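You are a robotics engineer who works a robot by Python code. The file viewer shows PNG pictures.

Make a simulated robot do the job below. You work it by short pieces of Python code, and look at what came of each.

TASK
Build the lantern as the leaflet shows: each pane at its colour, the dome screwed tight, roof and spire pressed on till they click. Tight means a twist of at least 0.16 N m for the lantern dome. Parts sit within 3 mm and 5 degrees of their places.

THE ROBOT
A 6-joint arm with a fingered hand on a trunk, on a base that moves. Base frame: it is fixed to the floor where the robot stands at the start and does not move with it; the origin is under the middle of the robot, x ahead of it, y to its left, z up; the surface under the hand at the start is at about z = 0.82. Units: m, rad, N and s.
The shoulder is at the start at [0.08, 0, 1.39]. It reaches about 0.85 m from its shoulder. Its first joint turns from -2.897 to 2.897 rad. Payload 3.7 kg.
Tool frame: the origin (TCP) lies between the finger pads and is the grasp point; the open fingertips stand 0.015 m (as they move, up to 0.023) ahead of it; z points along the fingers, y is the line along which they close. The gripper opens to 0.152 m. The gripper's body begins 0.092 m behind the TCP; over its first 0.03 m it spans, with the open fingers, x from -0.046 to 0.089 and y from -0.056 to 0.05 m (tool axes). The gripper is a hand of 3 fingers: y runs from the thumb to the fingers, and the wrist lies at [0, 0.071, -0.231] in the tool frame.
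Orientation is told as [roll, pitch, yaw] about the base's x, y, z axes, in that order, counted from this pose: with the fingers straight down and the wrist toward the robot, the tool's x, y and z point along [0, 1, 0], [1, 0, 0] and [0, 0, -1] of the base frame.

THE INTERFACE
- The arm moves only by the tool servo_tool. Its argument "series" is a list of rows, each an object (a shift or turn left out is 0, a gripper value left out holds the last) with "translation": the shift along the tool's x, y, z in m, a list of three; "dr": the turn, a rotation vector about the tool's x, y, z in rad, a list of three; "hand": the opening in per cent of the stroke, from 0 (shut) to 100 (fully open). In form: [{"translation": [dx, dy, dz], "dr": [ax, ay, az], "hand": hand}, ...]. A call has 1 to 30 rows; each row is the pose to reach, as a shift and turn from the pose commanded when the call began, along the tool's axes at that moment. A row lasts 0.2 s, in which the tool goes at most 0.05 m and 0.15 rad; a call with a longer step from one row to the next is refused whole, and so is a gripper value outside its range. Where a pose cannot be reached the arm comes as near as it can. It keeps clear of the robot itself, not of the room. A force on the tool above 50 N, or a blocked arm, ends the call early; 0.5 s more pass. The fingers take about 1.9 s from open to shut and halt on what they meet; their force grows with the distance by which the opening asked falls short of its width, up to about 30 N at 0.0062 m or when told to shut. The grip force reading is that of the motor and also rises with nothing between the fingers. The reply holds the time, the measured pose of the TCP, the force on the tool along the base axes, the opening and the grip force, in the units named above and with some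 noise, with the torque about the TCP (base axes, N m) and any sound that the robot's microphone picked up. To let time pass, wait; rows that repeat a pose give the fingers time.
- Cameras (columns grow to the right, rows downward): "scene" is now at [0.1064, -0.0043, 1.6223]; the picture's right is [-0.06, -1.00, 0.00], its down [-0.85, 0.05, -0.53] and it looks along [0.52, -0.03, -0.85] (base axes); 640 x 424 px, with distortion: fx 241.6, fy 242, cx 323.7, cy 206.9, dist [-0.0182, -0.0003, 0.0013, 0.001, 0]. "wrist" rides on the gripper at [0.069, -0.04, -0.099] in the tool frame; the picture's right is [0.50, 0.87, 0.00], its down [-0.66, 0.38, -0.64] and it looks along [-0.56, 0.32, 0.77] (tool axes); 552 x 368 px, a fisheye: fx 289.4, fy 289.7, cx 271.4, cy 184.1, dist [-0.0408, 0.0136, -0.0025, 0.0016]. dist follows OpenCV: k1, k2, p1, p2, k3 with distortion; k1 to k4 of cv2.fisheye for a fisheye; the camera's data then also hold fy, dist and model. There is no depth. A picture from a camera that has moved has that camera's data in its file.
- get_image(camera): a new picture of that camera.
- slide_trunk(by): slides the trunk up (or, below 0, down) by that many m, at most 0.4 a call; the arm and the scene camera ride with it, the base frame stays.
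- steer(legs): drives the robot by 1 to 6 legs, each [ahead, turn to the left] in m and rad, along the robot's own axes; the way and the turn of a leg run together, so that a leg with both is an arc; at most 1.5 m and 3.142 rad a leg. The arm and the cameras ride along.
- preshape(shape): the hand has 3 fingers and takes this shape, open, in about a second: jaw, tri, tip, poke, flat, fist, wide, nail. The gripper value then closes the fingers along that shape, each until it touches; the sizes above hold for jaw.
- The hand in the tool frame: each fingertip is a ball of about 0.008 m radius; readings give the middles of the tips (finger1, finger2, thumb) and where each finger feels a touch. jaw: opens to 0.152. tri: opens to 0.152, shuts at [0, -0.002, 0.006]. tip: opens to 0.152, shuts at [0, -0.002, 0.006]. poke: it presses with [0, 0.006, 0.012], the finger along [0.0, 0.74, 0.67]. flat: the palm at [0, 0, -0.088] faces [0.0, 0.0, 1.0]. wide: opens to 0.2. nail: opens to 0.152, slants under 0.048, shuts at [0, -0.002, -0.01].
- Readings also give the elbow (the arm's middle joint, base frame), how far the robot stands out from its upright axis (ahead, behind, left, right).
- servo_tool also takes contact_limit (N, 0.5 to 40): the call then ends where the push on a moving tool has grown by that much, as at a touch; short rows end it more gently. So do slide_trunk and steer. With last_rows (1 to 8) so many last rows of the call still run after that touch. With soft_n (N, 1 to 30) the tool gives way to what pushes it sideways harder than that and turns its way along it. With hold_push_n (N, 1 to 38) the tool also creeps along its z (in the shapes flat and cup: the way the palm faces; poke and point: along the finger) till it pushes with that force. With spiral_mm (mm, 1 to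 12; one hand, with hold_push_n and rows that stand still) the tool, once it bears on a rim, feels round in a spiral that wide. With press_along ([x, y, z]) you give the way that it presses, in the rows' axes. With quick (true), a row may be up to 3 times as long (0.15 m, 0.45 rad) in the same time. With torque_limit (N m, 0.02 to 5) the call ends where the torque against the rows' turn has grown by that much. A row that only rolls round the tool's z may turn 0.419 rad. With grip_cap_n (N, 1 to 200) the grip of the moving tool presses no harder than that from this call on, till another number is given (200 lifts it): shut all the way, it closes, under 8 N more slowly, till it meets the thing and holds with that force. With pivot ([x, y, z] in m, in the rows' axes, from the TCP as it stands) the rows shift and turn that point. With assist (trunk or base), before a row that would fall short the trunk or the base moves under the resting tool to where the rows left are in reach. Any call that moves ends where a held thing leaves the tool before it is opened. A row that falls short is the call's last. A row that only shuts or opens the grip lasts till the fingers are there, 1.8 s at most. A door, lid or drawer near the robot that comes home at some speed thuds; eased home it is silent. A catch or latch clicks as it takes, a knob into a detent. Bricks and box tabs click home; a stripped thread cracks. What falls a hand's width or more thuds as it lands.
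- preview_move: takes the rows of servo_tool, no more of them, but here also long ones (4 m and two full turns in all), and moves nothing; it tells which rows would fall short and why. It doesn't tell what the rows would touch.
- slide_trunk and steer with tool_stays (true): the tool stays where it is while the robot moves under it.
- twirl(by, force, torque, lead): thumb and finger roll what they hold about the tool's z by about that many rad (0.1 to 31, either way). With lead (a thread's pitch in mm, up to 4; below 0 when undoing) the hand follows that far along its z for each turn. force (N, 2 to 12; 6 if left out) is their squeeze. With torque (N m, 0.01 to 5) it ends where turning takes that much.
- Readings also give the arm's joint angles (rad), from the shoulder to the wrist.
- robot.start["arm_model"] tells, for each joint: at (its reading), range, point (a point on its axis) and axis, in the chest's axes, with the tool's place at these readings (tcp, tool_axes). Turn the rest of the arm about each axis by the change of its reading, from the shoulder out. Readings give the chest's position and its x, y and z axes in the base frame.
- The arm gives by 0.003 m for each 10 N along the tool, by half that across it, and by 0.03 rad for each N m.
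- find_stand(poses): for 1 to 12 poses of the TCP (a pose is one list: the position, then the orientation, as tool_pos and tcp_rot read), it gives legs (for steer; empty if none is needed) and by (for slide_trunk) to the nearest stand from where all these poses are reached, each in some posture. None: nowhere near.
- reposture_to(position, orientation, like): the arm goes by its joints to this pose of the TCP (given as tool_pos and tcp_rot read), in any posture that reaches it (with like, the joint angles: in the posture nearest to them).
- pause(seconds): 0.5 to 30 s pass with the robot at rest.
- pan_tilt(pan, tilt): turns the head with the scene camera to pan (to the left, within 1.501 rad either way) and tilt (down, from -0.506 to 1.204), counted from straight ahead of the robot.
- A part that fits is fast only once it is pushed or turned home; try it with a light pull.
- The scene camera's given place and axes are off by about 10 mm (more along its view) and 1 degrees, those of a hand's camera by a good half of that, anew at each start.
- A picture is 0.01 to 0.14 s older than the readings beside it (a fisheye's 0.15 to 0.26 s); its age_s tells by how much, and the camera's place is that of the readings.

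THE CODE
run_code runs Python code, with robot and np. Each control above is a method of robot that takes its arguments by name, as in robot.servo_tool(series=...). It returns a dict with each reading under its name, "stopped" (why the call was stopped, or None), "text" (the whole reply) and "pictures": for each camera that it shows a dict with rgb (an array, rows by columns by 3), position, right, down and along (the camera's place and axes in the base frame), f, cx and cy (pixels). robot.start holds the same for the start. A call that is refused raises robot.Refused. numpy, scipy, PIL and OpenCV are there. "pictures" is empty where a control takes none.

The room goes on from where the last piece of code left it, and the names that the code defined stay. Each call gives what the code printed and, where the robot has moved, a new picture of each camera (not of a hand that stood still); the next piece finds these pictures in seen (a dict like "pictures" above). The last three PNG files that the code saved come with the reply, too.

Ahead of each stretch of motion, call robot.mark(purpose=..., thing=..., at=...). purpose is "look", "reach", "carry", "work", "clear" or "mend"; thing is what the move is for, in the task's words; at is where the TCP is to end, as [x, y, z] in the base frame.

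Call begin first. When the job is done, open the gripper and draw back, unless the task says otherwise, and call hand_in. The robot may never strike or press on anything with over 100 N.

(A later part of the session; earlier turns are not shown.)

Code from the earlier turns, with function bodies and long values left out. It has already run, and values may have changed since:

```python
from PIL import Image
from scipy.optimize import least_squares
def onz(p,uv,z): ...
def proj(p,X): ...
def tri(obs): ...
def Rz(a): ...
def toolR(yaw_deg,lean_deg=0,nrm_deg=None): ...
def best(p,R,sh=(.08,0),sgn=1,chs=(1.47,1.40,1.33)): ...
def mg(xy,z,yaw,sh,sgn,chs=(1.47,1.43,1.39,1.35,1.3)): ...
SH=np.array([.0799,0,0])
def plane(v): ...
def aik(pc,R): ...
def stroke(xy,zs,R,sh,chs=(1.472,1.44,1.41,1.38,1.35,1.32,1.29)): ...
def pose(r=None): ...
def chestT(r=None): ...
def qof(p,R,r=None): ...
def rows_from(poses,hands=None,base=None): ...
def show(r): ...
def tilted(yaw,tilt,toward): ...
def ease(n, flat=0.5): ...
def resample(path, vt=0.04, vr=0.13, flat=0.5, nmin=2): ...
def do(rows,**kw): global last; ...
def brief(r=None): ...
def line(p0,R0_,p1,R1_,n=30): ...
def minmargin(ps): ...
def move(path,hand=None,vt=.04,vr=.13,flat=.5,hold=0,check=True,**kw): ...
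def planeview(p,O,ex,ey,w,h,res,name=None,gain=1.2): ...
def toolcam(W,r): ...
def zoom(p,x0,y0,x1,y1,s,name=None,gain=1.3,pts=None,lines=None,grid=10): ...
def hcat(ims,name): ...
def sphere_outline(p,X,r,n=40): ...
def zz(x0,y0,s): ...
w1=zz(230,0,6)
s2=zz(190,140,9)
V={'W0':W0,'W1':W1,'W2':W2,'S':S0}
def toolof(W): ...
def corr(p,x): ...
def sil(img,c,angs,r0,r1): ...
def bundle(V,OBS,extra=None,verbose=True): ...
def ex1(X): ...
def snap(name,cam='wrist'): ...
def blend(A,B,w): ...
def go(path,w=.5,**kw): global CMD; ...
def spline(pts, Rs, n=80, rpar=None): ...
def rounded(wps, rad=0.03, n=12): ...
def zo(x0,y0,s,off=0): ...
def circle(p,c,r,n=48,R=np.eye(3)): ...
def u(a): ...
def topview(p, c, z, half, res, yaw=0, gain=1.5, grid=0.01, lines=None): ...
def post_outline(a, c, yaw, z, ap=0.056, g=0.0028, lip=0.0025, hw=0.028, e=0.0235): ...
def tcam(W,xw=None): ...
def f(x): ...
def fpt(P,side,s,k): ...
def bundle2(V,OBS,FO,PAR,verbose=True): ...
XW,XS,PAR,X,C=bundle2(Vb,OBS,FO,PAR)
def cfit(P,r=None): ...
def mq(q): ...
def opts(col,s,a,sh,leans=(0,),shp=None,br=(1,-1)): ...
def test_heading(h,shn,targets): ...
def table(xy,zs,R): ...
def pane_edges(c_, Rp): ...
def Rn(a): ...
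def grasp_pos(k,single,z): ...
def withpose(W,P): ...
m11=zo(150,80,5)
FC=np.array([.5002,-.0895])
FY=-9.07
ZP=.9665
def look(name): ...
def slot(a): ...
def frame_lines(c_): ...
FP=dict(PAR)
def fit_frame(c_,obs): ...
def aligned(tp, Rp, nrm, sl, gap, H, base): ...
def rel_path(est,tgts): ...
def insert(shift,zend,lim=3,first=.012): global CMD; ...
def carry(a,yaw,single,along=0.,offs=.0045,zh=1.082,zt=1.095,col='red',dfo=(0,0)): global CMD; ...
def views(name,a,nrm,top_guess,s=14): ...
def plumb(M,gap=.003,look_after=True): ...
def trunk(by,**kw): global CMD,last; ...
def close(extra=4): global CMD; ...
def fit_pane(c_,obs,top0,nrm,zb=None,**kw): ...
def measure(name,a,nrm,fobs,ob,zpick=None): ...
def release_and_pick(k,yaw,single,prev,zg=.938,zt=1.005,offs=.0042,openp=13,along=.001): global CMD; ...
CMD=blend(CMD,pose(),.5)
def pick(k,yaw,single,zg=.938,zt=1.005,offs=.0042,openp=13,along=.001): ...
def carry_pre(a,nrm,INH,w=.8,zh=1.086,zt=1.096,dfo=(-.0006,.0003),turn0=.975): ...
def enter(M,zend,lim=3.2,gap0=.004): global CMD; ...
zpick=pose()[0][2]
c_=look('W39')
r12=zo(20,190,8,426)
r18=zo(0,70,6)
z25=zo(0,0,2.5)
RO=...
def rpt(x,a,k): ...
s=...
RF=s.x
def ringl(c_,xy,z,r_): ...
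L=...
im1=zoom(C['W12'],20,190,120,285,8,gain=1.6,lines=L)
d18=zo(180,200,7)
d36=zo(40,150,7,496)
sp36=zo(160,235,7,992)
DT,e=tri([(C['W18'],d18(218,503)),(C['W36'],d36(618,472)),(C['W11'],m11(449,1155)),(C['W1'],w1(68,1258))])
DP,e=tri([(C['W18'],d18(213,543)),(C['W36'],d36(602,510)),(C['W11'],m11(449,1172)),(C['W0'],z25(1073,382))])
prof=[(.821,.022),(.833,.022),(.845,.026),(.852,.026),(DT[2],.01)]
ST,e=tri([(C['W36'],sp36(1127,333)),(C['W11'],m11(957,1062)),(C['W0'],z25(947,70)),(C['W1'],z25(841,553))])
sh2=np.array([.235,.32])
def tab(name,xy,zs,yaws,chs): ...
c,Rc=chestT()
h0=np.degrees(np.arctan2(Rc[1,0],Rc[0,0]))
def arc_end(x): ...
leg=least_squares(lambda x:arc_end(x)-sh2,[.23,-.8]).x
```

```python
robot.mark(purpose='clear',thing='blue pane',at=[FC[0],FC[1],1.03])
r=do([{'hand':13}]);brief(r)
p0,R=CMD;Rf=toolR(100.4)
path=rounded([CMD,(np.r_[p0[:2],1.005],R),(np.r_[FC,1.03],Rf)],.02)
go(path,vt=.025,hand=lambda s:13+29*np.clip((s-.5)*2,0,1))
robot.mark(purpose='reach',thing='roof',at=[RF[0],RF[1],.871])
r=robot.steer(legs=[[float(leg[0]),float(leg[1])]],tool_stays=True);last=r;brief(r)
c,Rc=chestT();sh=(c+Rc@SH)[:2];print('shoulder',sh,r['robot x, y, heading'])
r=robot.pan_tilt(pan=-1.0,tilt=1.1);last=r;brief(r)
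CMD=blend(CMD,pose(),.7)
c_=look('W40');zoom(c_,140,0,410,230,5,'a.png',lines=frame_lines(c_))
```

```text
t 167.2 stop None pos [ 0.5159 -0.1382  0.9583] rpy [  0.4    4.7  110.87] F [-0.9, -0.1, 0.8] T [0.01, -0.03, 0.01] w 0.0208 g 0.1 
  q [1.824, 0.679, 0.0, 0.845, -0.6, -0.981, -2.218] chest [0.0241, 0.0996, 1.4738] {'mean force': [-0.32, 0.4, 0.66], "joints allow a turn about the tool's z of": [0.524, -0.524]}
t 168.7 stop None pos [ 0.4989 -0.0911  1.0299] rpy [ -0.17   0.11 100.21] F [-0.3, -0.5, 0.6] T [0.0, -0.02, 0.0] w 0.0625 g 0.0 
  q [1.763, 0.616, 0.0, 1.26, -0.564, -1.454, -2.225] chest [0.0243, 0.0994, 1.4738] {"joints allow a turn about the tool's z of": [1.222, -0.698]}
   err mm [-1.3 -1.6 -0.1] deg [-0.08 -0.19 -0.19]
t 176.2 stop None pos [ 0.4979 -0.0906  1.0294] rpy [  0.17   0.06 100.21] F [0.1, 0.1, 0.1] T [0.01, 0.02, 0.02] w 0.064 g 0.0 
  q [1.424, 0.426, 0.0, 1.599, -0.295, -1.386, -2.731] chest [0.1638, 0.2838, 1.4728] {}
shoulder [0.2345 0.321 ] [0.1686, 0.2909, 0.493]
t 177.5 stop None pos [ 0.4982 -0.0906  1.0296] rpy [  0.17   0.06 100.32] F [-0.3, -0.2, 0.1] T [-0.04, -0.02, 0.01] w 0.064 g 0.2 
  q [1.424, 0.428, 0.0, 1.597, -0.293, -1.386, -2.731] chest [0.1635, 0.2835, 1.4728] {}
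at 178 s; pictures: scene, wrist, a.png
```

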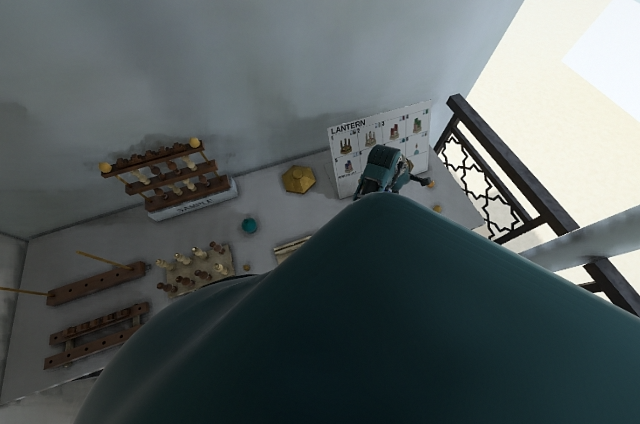

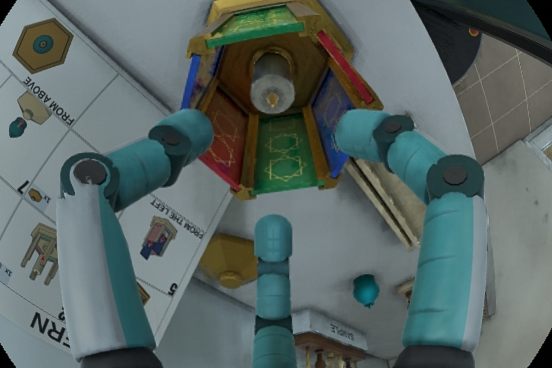

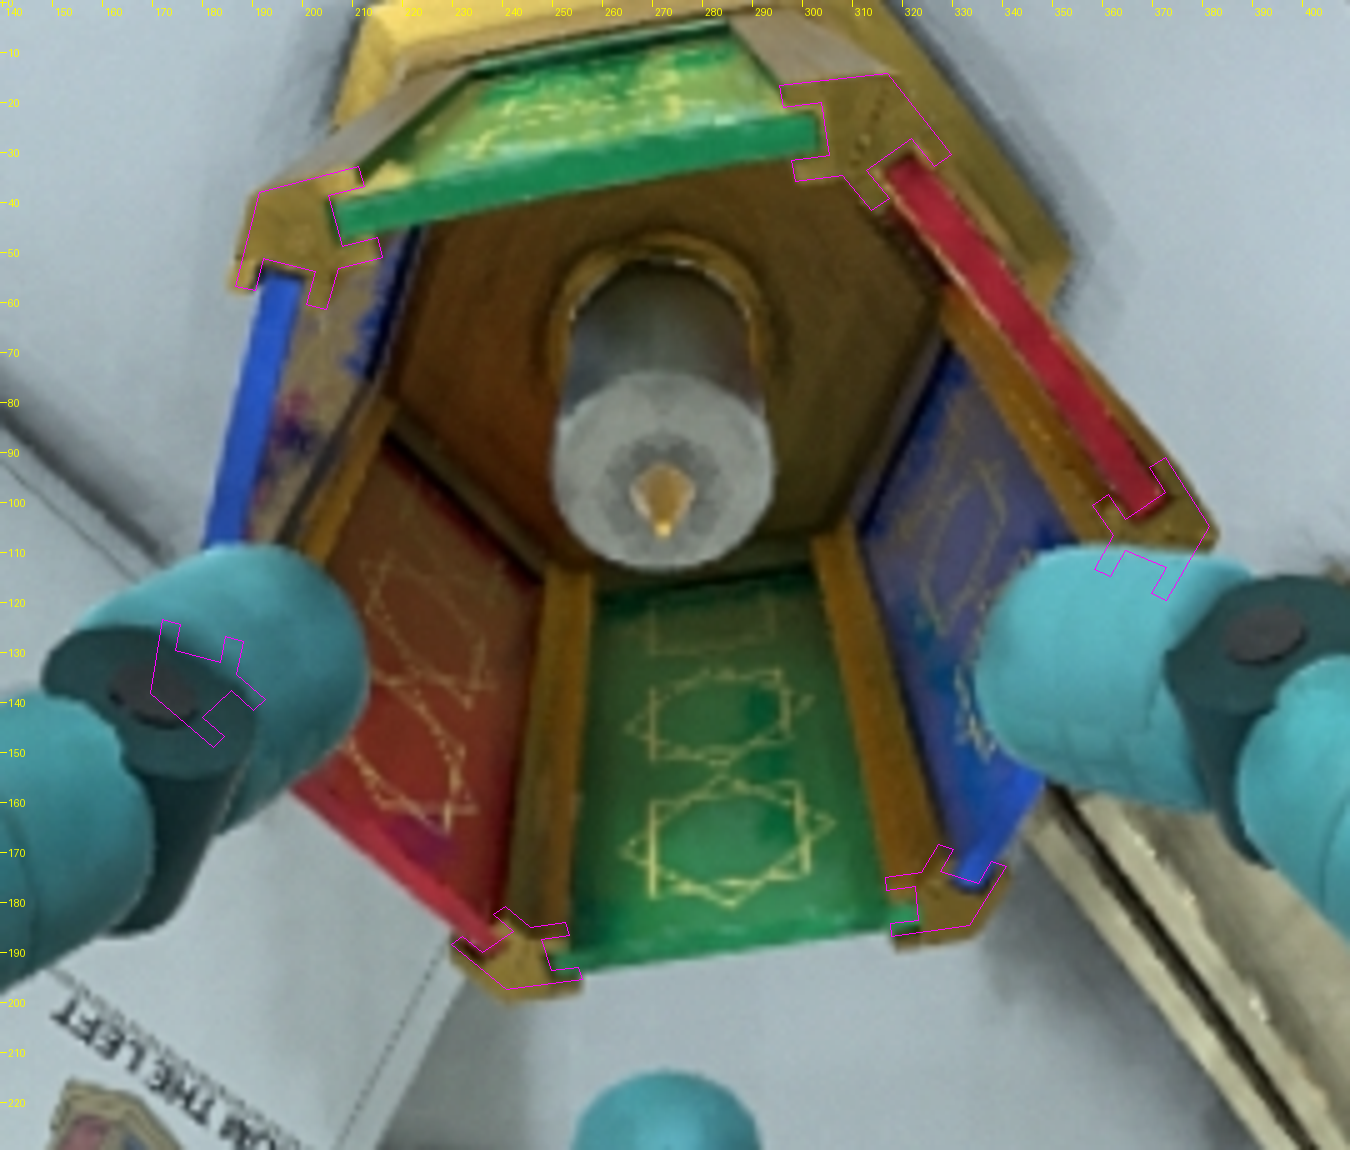

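```python
k40=zo(140,0,5)
fobs=[(231,1,'oc',k40(257,191)),(231,-1,'oc',k40(892,72)),(171,-1,'oc',k40(1220,537)),(51,1,'oc',k40(978,938)),(51,-1,'oc',k40(505,1004)),(51,-1,'oo',k40(583,992)),(51,1,'oo',k40(896,950)),(291,-1,'oo',k40(228,290)),(231,-1,'oo',k40(779,85)),(231,1,'oo',k40(358,166))]
def f(x):
    P=dict(FP);P.update(cx=x[0],cy=x[1],zp=x[2],yaw=x[3]);return np.concatenate([proj(c_,fpt(P,sd,s,k))[0]-uv for sd,s,k,uv in fobs])
s=least_squares(f,[*FC,ZP,np.radians(FY)],x_scale=.001);print(s.x,np.degrees(s.x[3]),s.fun.round(1),toolof(V['W40'])[0],pose()[0],CMD[0])
FC2=s.x[:2];ZP2=s.x[2];FY2=np.degrees(s.x[3])
Rr=toolR(130)
path=rounded([CMD,(np.array([.62,.075,1.04]),toolR(120)),(np.r_[RF[:2],1.042],Rr)],.08);print(minmargin(path))
go(path,vt=.035,hold=2)
c_=look('W41')
L=[ringl(c_,RF[:2],z,.02) for z in (.869,.856)]+[proj(c_,[rpt(RF,a,k) for a in range(50,420,60)]) for k in 'bt']
zoom(c_,170,0,380,170,6,'a.png',lines=L,gain=1.5)
```

```text
[ 0.4998 -0.0896  0.9697 -0.1584] -9.076980084375611 [-0.7  0.6  0.4  0.1  0.1 -0.6 -0.6 -0.   0.2 -0.3 -0.   0.  -0.  -0.2  0.2 -0.1  1.   0.  -0.6  0.2] [ 0.4985 -0.0905  1.0295] [ 0.4982 -0.0906  1.0296] [ 0.4986 -0.0905  1.0297]
{'q4': (np.float64(0.56), np.float64(1.74)), 'q6': np.float64(-1.48), 'q7': (np.float64(-2.73), np.float64(-2.45))}
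t 180.8 stop None pos [0.8157 0.0876 1.04  ] rpy [  0.34  -0.34 129.89] F [-0.5, -0.2, 0.1] T [0.03, 0.03, 0.01] w 0.064 g 0.0 
  q [0.808, 0.991, 0.0, 0.55, -0.422, -0.969, -2.454] chest [0.1637, 0.2837, 1.4727] {'mean force': [-0.03, 0.04, -0.39], "joints allow a turn about the tool's z of": [0.175, -0.349]}
   err mm [ 0.1 -1.3 -2. ] deg [ 0.04  0.48 -0.11]
at 181 s; pictures: scene, wrist, a.png
```

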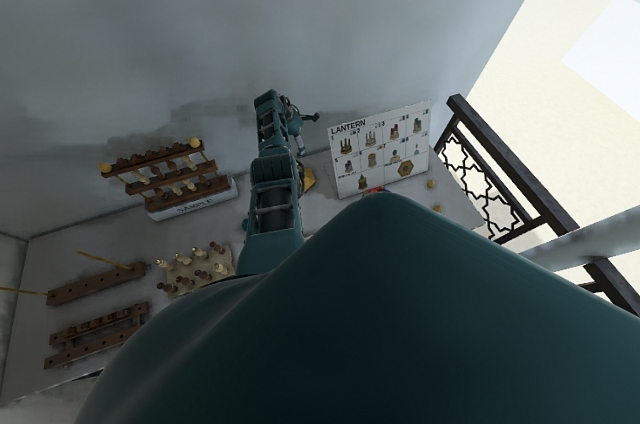

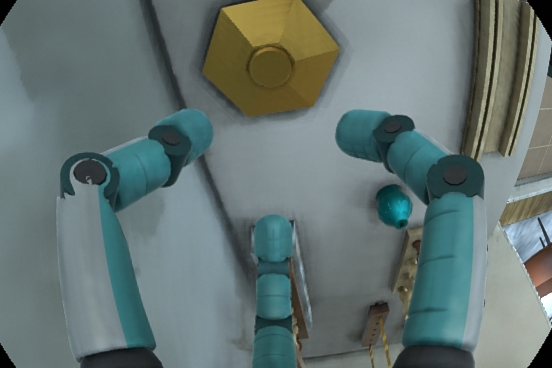

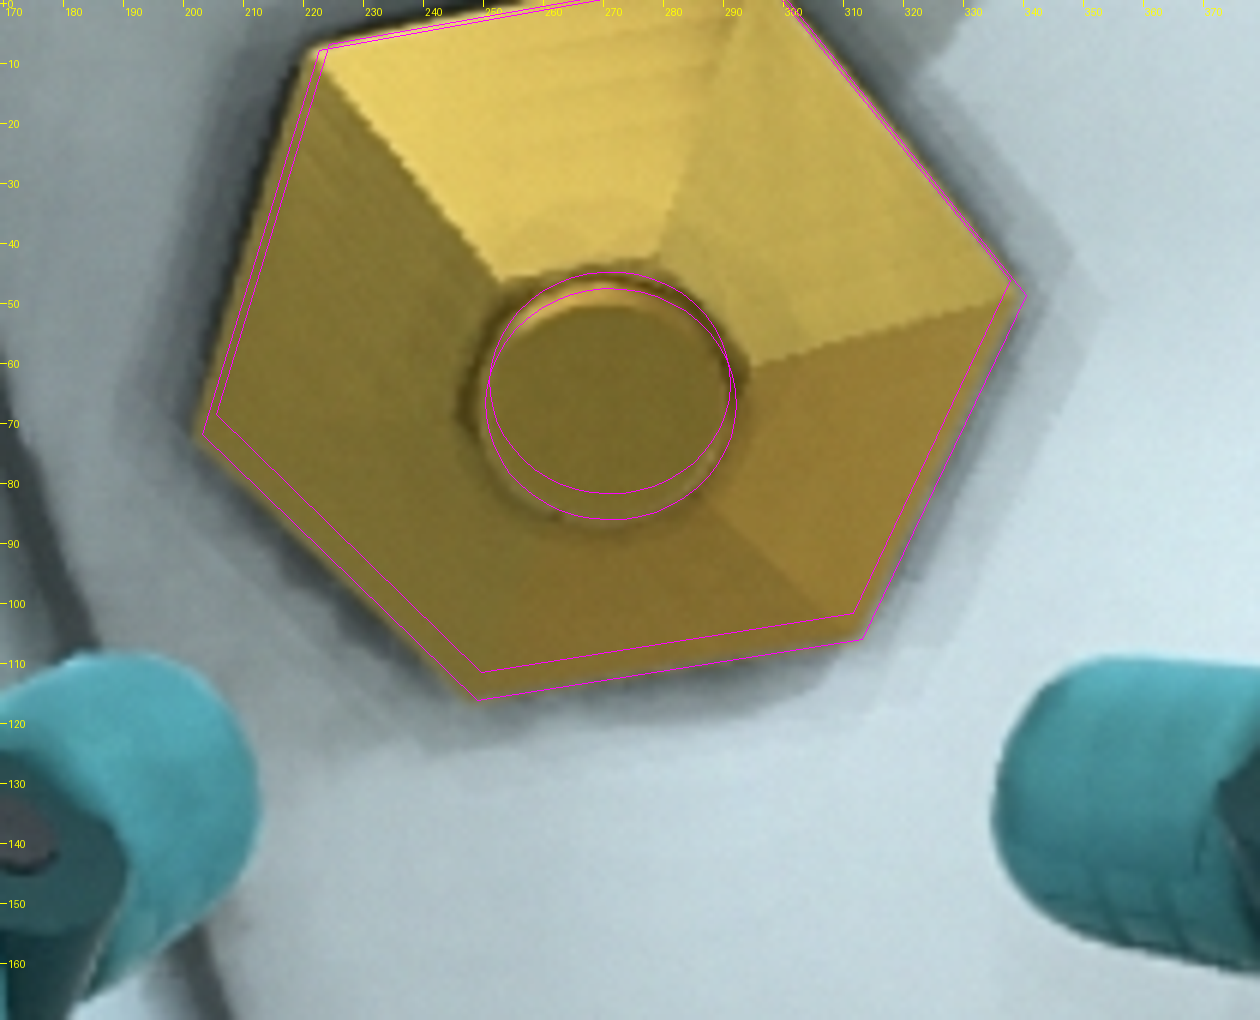

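```python
r=trunk(-.146);CMD=blend(CMD,pose(),.6)
r=robot.pause(seconds=.5);last=r
c_=look('W42')
L=[ringl(c_,RF[:2],z,.0203) for z in (.870,.857)]+[proj(c_,np.linspace(rpt(RF,a,'t')+[0,0,.001],rpt(RF,a+60,'t')+[0,0,.001],8)) for a in range(50,360,60)]
zoom(c_,130,0,420,250,4.5,'a.png',lines=L,gain=1.5);zoom(c_,220,95,325,200,10,'b.png',lines=L,gain=1.8,grid=5);print(last['fingertips'],CMD[0],pose()[0])
```

```text
t 182.9 stop None pos [0.8146 0.0869 0.8949] rpy [  0.23  -0.23 129.89] F [-0.1, 0.3, 0.3] T [-0.03, 0.01, -0.02] w 0.064 g 0.0 
  q [0.81, 0.997, 0.0, 0.527, -0.426, -0.953, -2.445] chest [0.164, 0.2843, 1.3288] {}
[[0.0331, 0.0197, 0.0056], [-0.0343, 0.02, 0.0056], [-0.0004, -0.0399, 0.006]] [0.815  0.0874 0.8958] [0.8145 0.0868 0.8944]
at 183 s; pictures: scene, wrist, a.png, b.png
```

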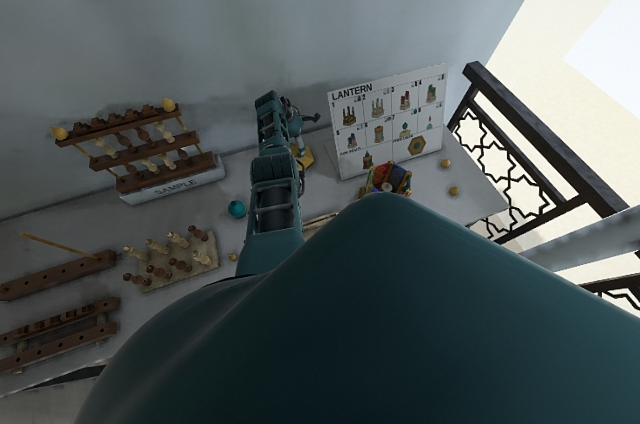

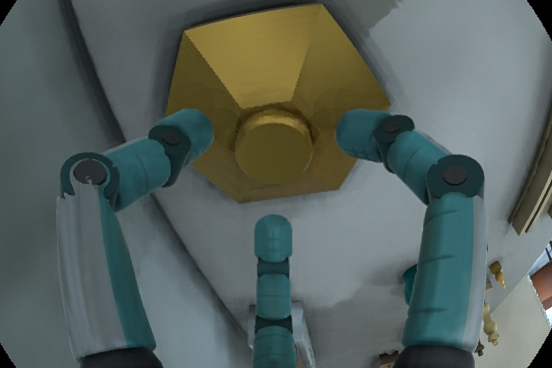

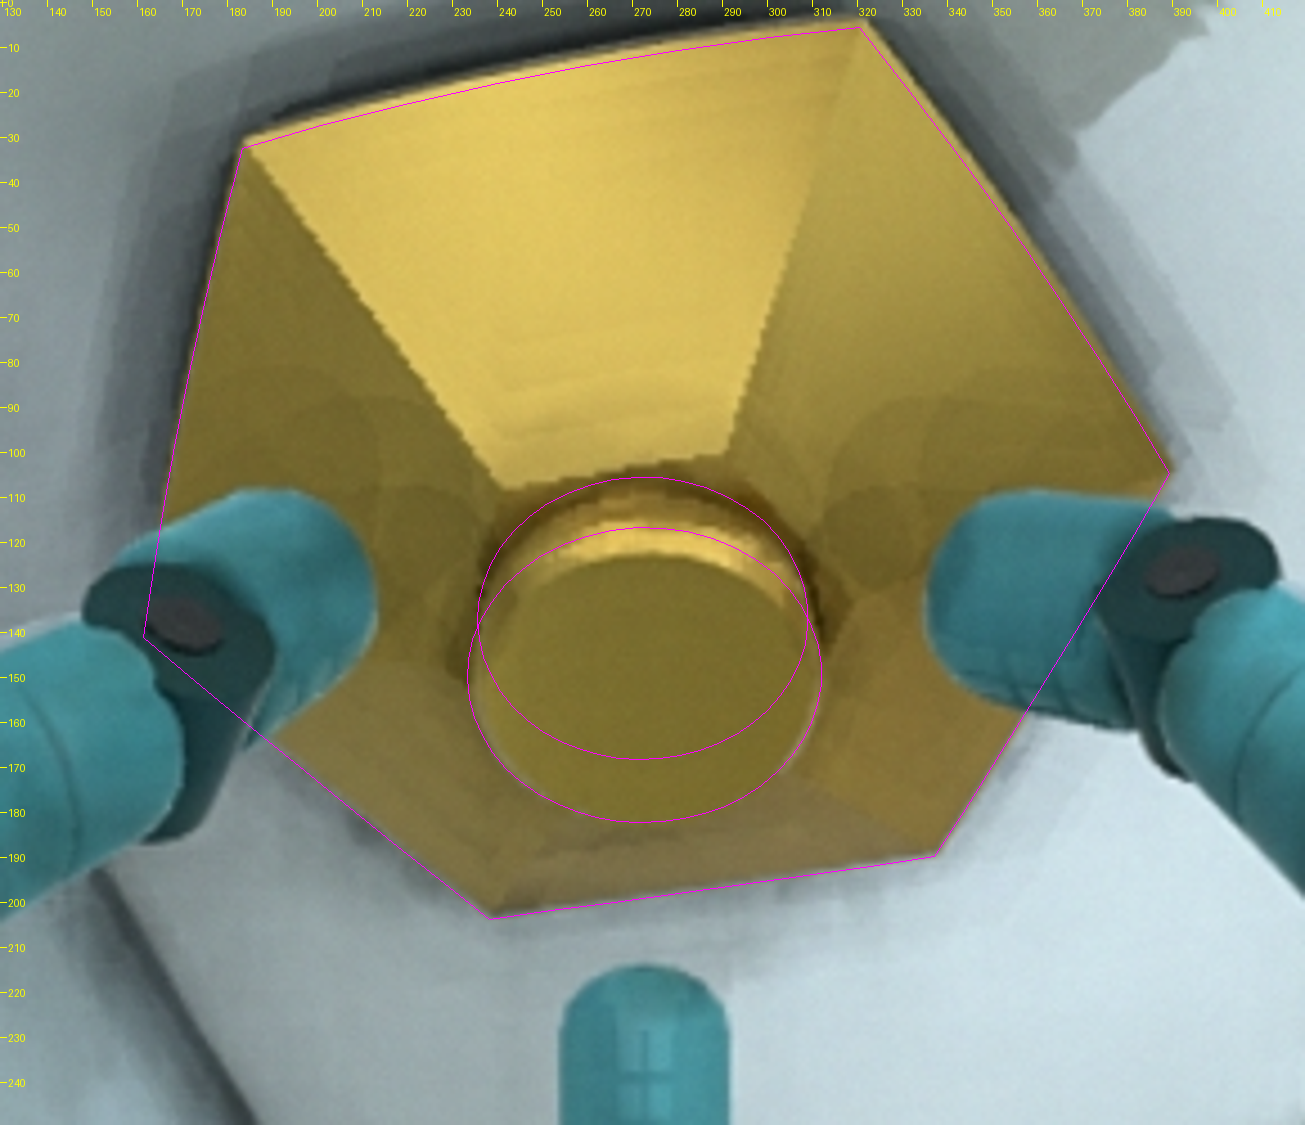

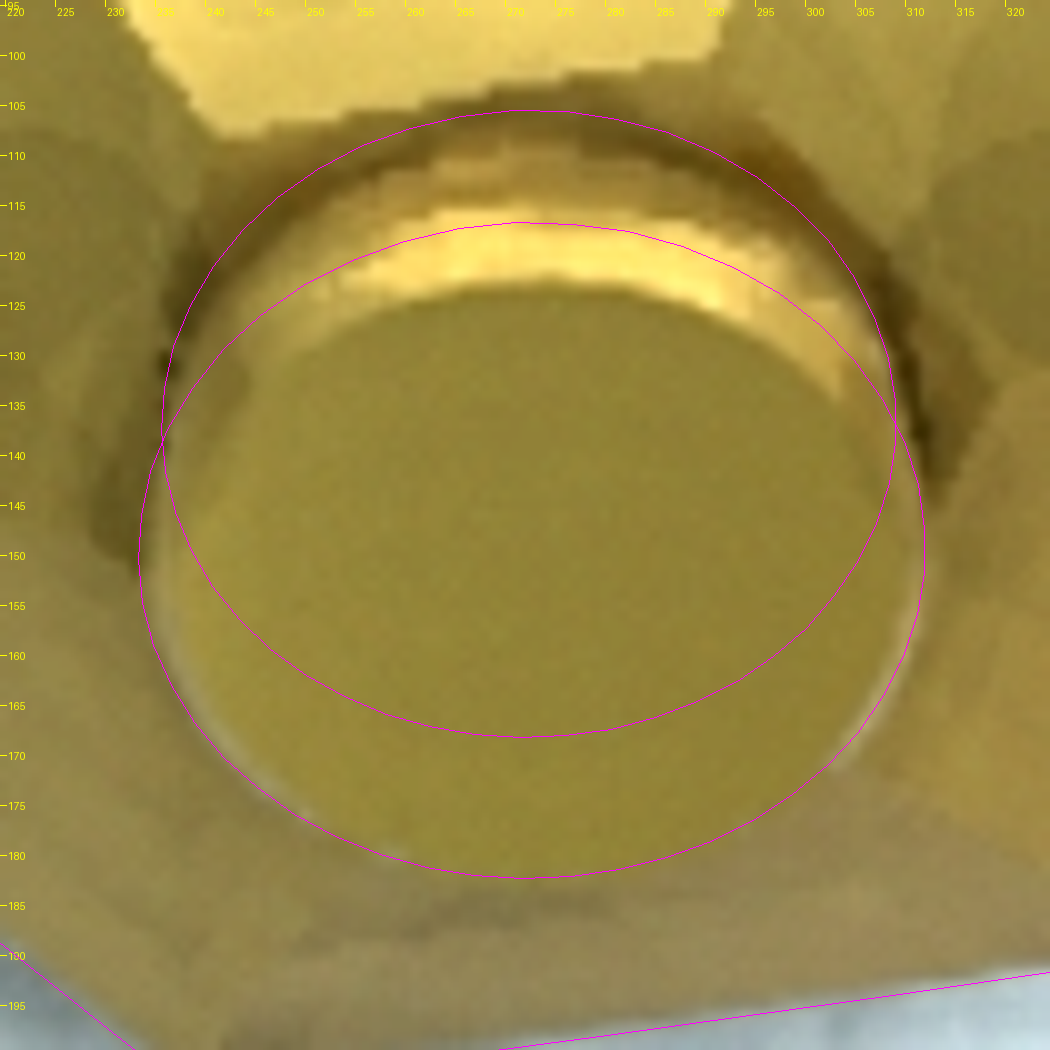

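```python
tg=(CMD[0]+[.0006,.0014,0],CMD[1])
r=do(rows_from([tg],[30.5],base=CMD));CMD=tg;brief(r)
r=trunk(-.034,contact_limit=3);print(r['fingertips']);CMD=pose()
c_=look('W43');zoom(c_,170,80,380,260,6,'a.png',gain=1.6)
```

```text
t 184.1 stop None pos [0.816  0.0888 0.8943] rpy [  0.34  -0.23 129.89] F [-0.2, 0.3, -0.2] T [0.03, 0.0, -0.03] w 0.053 g 1.9 
  q [0.806, 1.0, 0.0, 0.517, -0.431, -0.948, -2.438] chest [0.164, 0.2844, 1.3288] {"joints allow a turn about the tool's z of": [0.175, -0.349]}
t 186.4 stop the force on the tool changed by as much as was asked; the commanded pose is now the measured one pos [0.8153 0.0887 0.8729] rpy [  0.34  -0.34 129.89] F [-0.5, 0.2, 0.6] T [-0.01, -0.02, 0.03] w 0.0443 g 0.1 
  q [0.806, 0.995, 0.0, 0.539, -0.426, -0.965, -2.447] chest [0.1654, 0.2838, 1.3043] {'touch': [[0.0238, 0.0206, 0.0158], None, None]}
[[0.0271, 0.0157, 0.0063], [-0.0263, 0.0162, 0.0068], [-0.0008, -0.0322, 0.0068]]
at 186 s; pictures: scene, wrist, a.png
```

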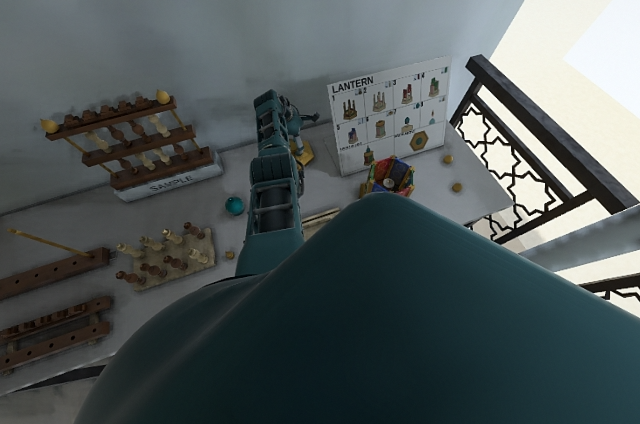

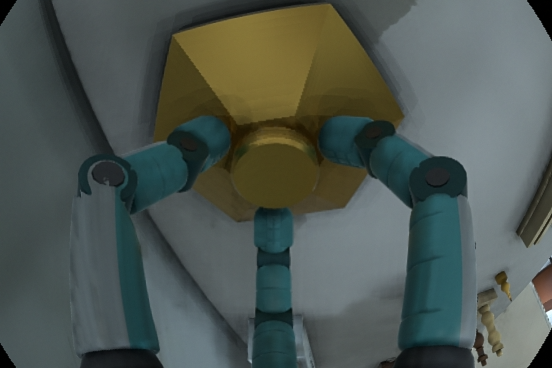

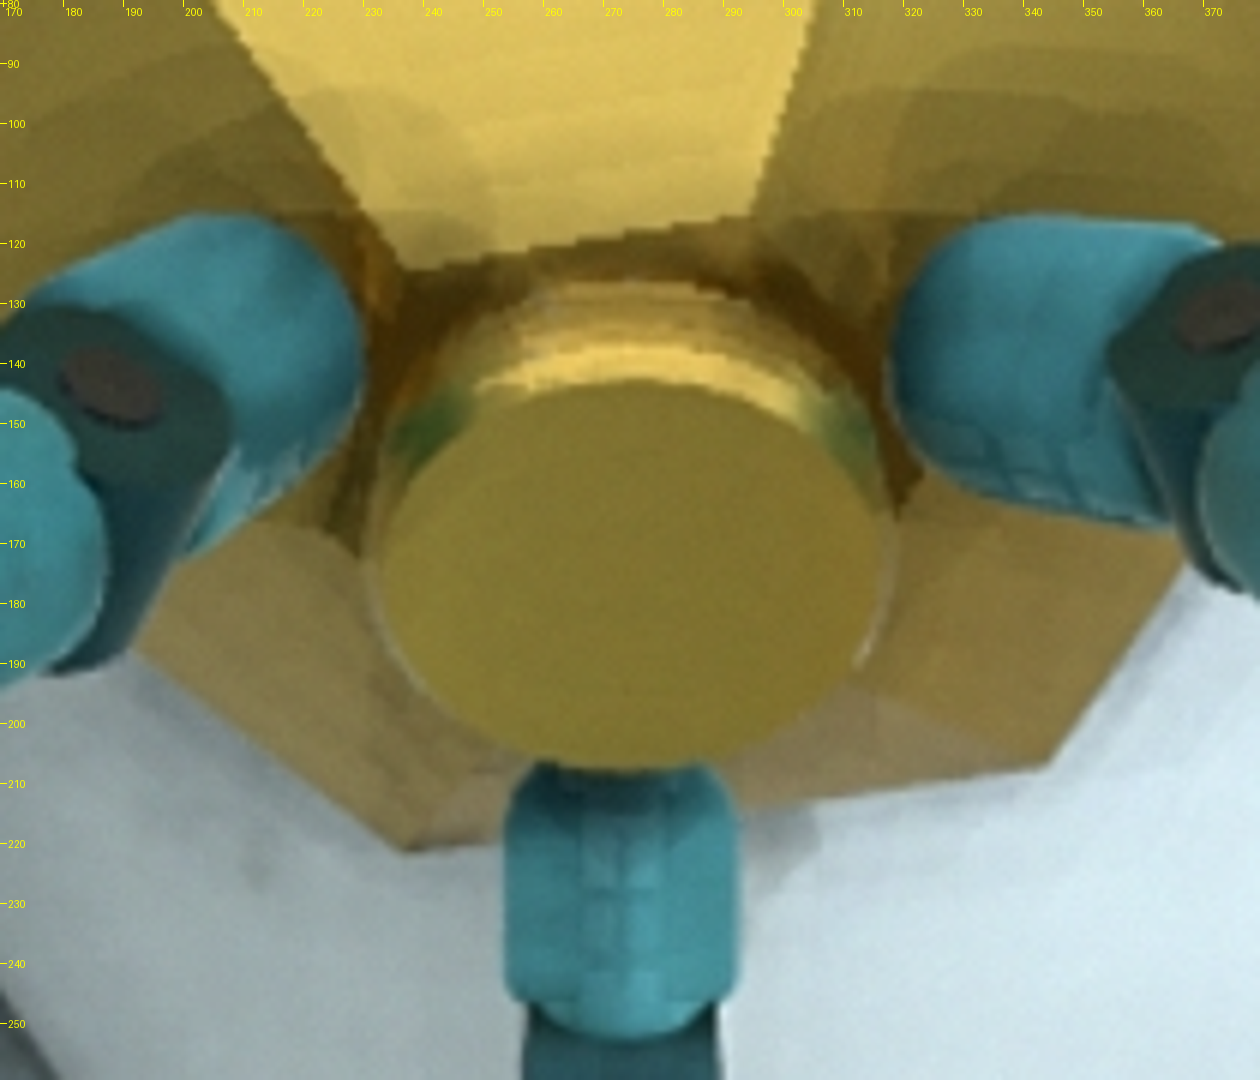

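```python
k42=zo(130,0,4.5);k43=zo(170,80,6);k41=zo(170,0,6);n42=zo(220,95,10)
zoom(C['W43'],140,0,420,240,4.5,'a.png',gain=1.6)
RO2=[('W41',290,'t',k41(312,47)),('W41',350,'t',k41(195,437)),('W41',50,'t',k41(470,703)),('W41',110,'t',k41(862,640)),('W41',170,'t',k41(1026,295)),
('W42',290,'t',k42(243,143)),('W42',230,'t',k42(861,22)),('W42',170,'t',k42(1172,470)),('W42',110,'t',k42(935,855)),('W42',50,'t',k42(492,914)),
('W43',50,'t',k43(408,854)),('W43',110,'t',k43(1049,766))]
SHO=[('W41',290,k41(500,278)),('W41',230,k41(657,256)),('W41',170,k41(752,369)),('W42',290,n42(212,137)),('W42',230,n42(722,52)),('W43',290,k43(405,271)),('W43',230,k43(752,214))]
TOP={'W42':[n42(*q) for q in [(550,283),(420,302),(690,305),(330,345),(800,372)]]+[n42(*q) for q in [(182,600),(885,590)]],
     'W43':[k43(*q) for q in [(635,380),(520,402),(750,404),(440,460),(830,465),(383,580),(882,580),(470,718),(780,728),(630,770)]],
     'W41':[k41(*q) for q in [(603,307),(540,325),(670,330)]]}
def f(x):
    cx,cy,yaw,R_,zt,Rs,zs,rt,zn=x[:9];d={'W41':x[9:12],'W42':x[12:15],'W43':x[15:18]};r=[x[9:]/.0007]
    for v,a,k,uv in RO2: r.append((proj(C[v],np.r_[np.array([cx,cy])+R_*u(a+yaw),zt]+d[v])[0]-uv)/.5)
    for v,a,uv in SHO: r.append((proj(C[v],np.r_[np.array([cx,cy])+Rs*u(a+yaw),zs]+d[v])[0]-uv)/.7)
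    for v,P in TOP.items():
        Q=onz(C[v],np.array(P),zn+d[v][2]);r.append((np.linalg.norm(Q[:,:2]-[cx,cy]-d[v][:2],axis=1)-rt)/.0004)
    return np.concatenate(r)
s=least_squares(f,np.r_[.8156,.0889,.5,.076,.834,.025,.857,.018,.87,np.zeros(9)],x_scale=np.r_[.001,.001,1,np.ones(15)*.001]);print(s.x,s.fun.round(1));print(np.sqrt(np.diag(np.linalg.inv(s.jac.T@s.jac))))
RG2=s.x;print('tool',toolof(V['W43'])[0])
```

```text
[ 0.8157  0.089   0.5888  0.077   0.8317  0.0259  0.8581  0.0182  0.8718  0.001   0.      0.     -0.0003  0.0003  0.     -0.0007 -0.0003 -0.0001] [ 1.5  0.1  0.  -0.4  0.4  0.  -1.  -0.5 -0.1 -0.5  1.  -0.3 -0.1  0.6  0.4 -1.   0.9 -0.7  0.3  0.4 -0.1  0.3  0.2  0.  -0.8  0.7 -1.1 -0.2  0.6 -1.4  0.4
 -0.5 -0.   0.1  0.6  0.4 -0.8  1.6 -0.5 -0.1  0.2 -1.8  0.3  0.4  0.1  0.1 -0.2  0.1 -0.1  0.7 -0.4  0.4  0.  -1.3  0.6  0.8  0.  -0.  -1.   1.   0.6 -0.5
  0.1  0.7 -0.2  0.  -1.7]
[0.0005 0.0008 0.0862 0.0007 0.0016 0.0003 0.0015 0.0002 0.0013 0.0004 0.0005 0.0007 0.0004 0.0004 0.0005 0.0004 0.0005 0.0006]
tool [0.8154 0.0887 0.8728]
at 186 s; pictures: a.png
```

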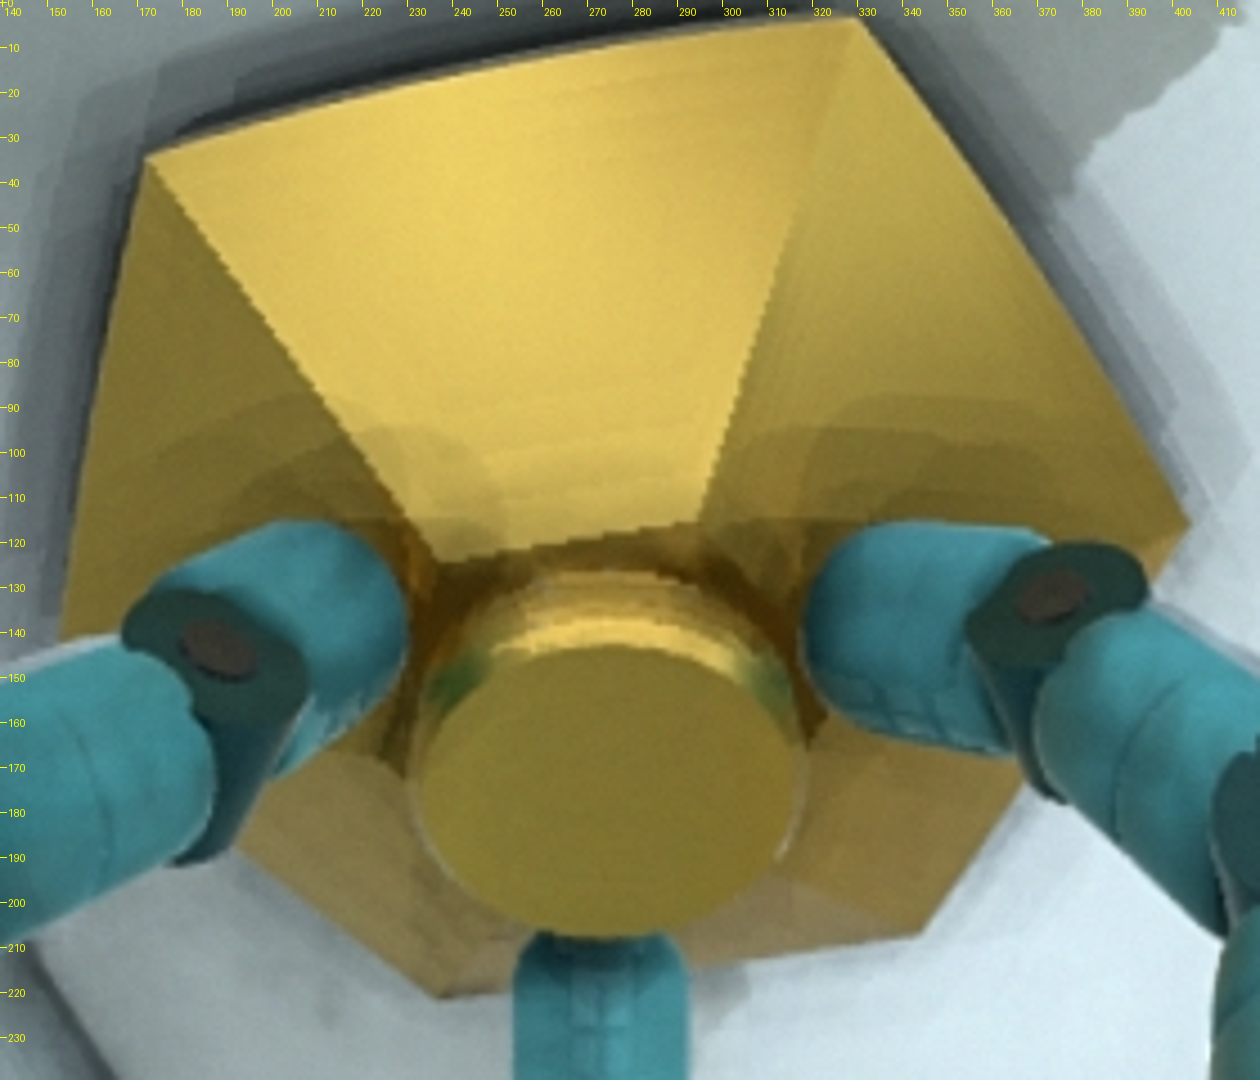

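```python
row={'translation':[0,0,-.001],'hand':0}
r=do([row]*5,grip_cap_n=18);brief(r);print(r['fingertips']);CMD=blend((CMD[0]+[0,0,.001],CMD[1]),pose(),.5)
c_=look('W44');zoom(c_,140,0,420,240,4.5,'a.png',gain=1.6)
```

```text
t 187.8 stop None pos [0.8162 0.0906 0.8757] rpy [ -0.06  -0.17 130.06] F [1.3, 3.1, 5.4] T [0.18, -0.11, 0.05] w 0.0335 g 2.4 
  q [0.806, 0.99, 0.0, 0.56, -0.414, -0.976, -2.456] chest [0.1633, 0.2853, 1.3039] {'mean force': [1.07, 1.6, 2.36], 'touch': [None, [-0.021, 0.007, 0.0181], [0.002, -0.0209, 0.0072]], "joints allow a turn about the tool's z of": [0.175, -0.349]}
[[0.0255, 0.0151, 0.0054], [-0.019, 0.0107, 0.0087], [-0.0009, -0.0281, 0.0061]]
at 188 s; pictures: scene, wrist, a.png
```

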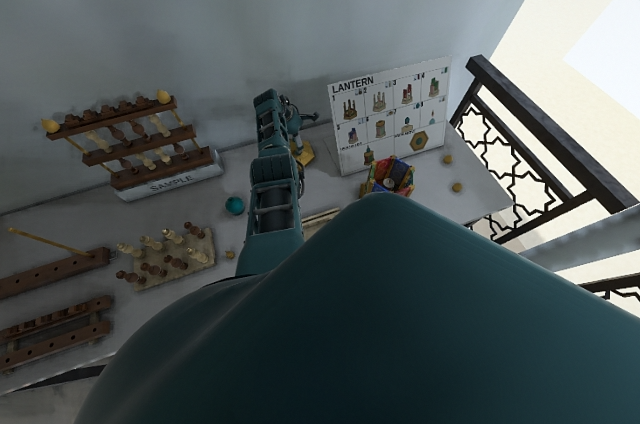

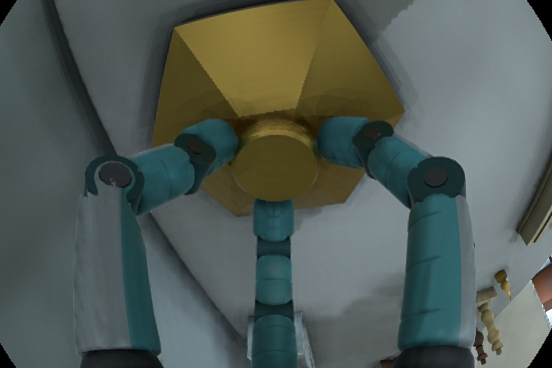

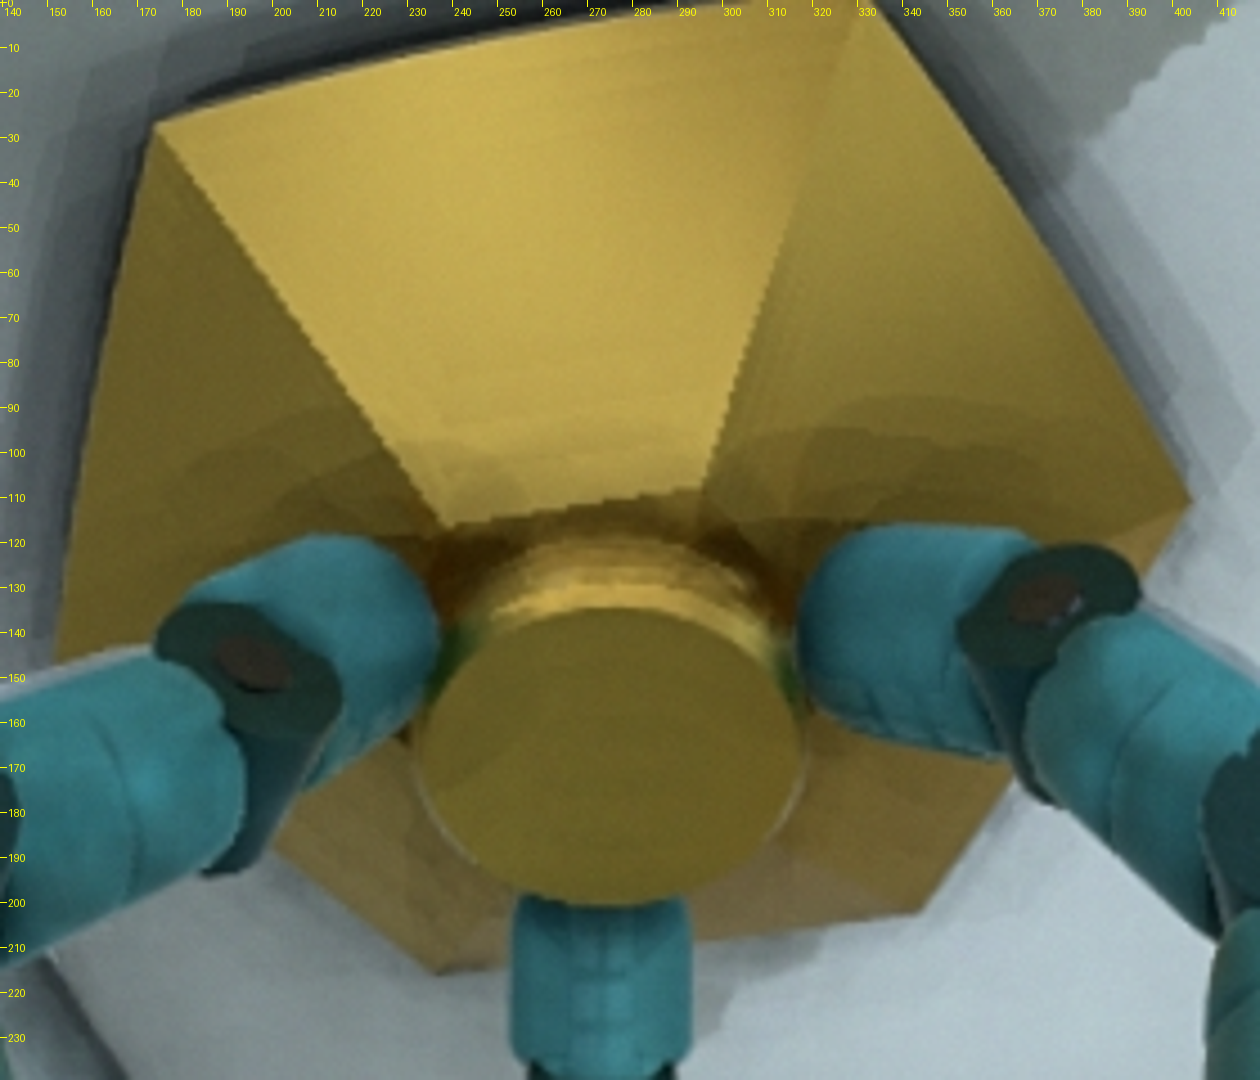

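```python
r=robot.pause(seconds=1.0);last=r;brief(r);print(r['fingertips'])
c_=look('W45');zoom(c_,140,0,420,240,4.5,'a.png',gain=1.6)
```

```text
t 188.8 stop None pos [0.8161 0.0901 0.8754] rpy [ -0.06  -0.17 130.06] F [0.3, 3.3, 4.3] T [0.13, -0.06, 0.02] w 0.0333 g 4.9 
  q [0.806, 0.99, 0.0, 0.562, -0.415, -0.976, -2.457] chest [0.1634, 0.2851, 1.3038] {'mean force': [0.7, 3.04, 4.72], 'touch': [[0.0212, 0.0114, 0.0053], [-0.0179, 0.0057, 0.0161], [0.0009, -0.0225, 0.0062]]}
[[0.0255, 0.0151, 0.0054], [-0.0187, 0.0096, 0.0082], [-0.0004, -0.0285, 0.0061]]
at 189 s; pictures: scene, wrist, a.png
```

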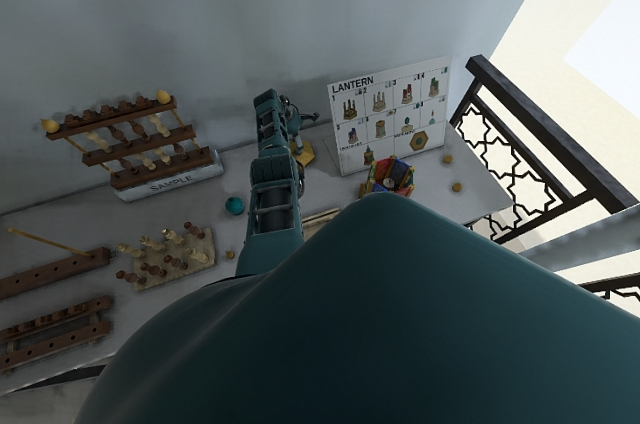

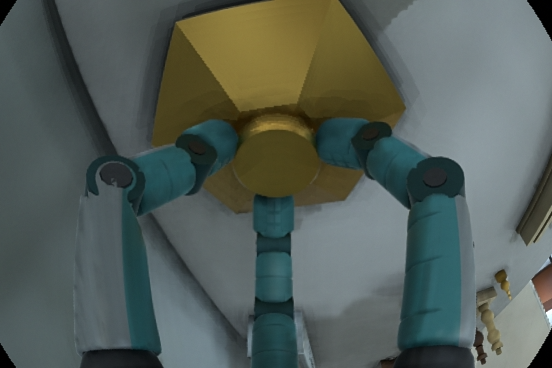

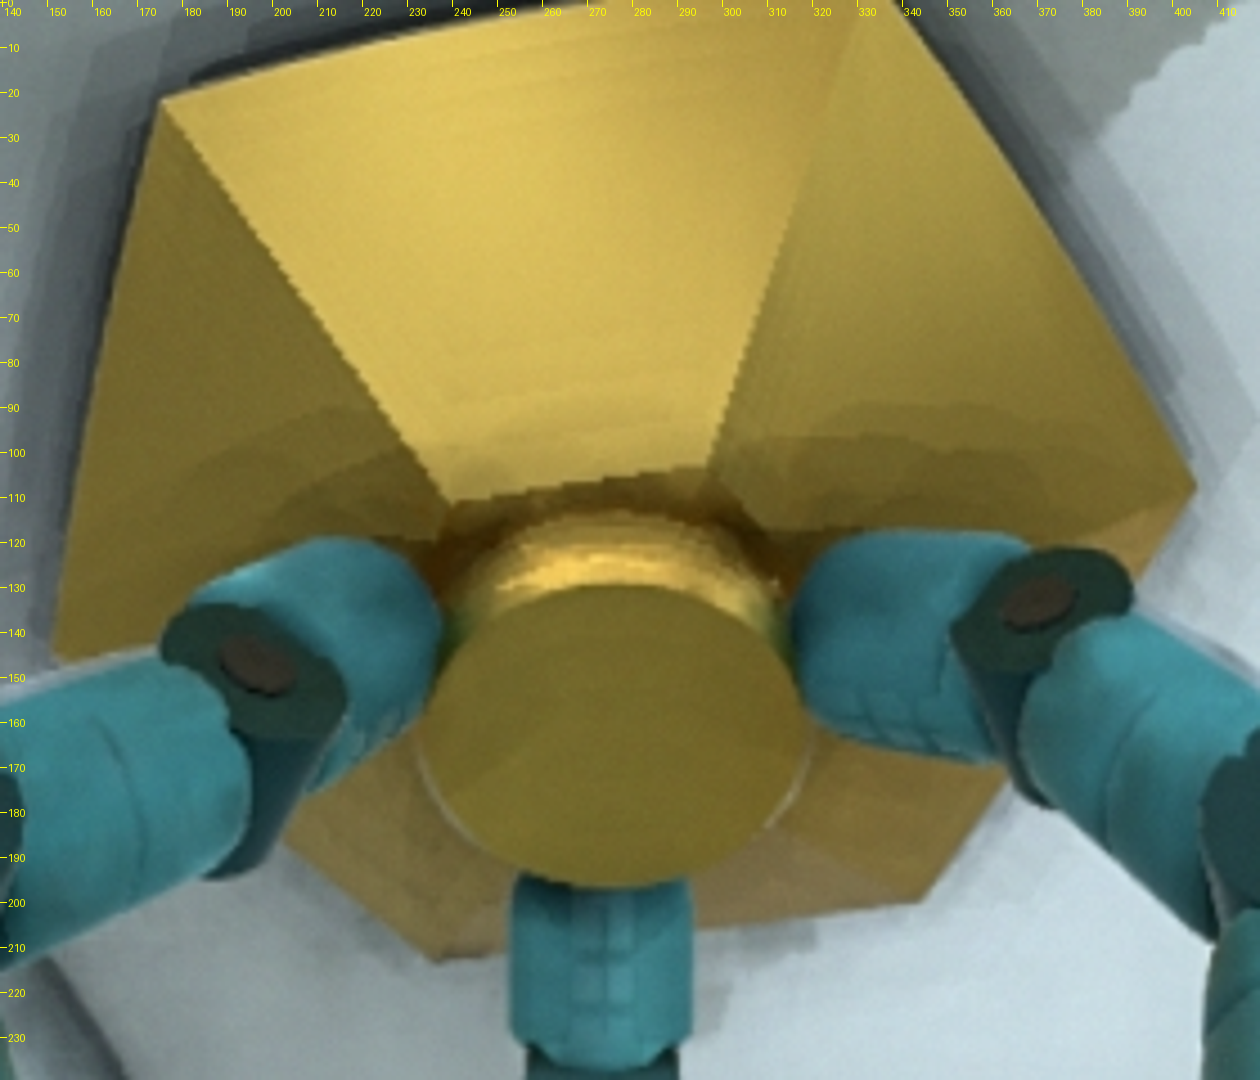

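```python
import inspect
c=look('W46'); 
print(toolof(V['W46']))
Image.fromarray(np.clip(c['rgb']*1.2,0,255).astype(np.uint8)).resize((1104,736),Image.BICUBIC).save('a.png')
print(RG2 if 'RG2' in globals() else None)
```

```text
(array([0.816 , 0.09  , 0.8751]), array([[-0.7659, -0.643 , -0.0027],
       [-0.6429,  0.7659,  0.0024],
       [ 0.0005,  0.0036, -1.    ]]))
[ 0.8157  0.089   0.5888  0.077   0.8317  0.0259  0.8581  0.0182  0.8718  0.001   0.      0.     -0.0003  0.0003  0.     -0.0007 -0.0003 -0.0001]
at 189 s; pictures: a.png
```

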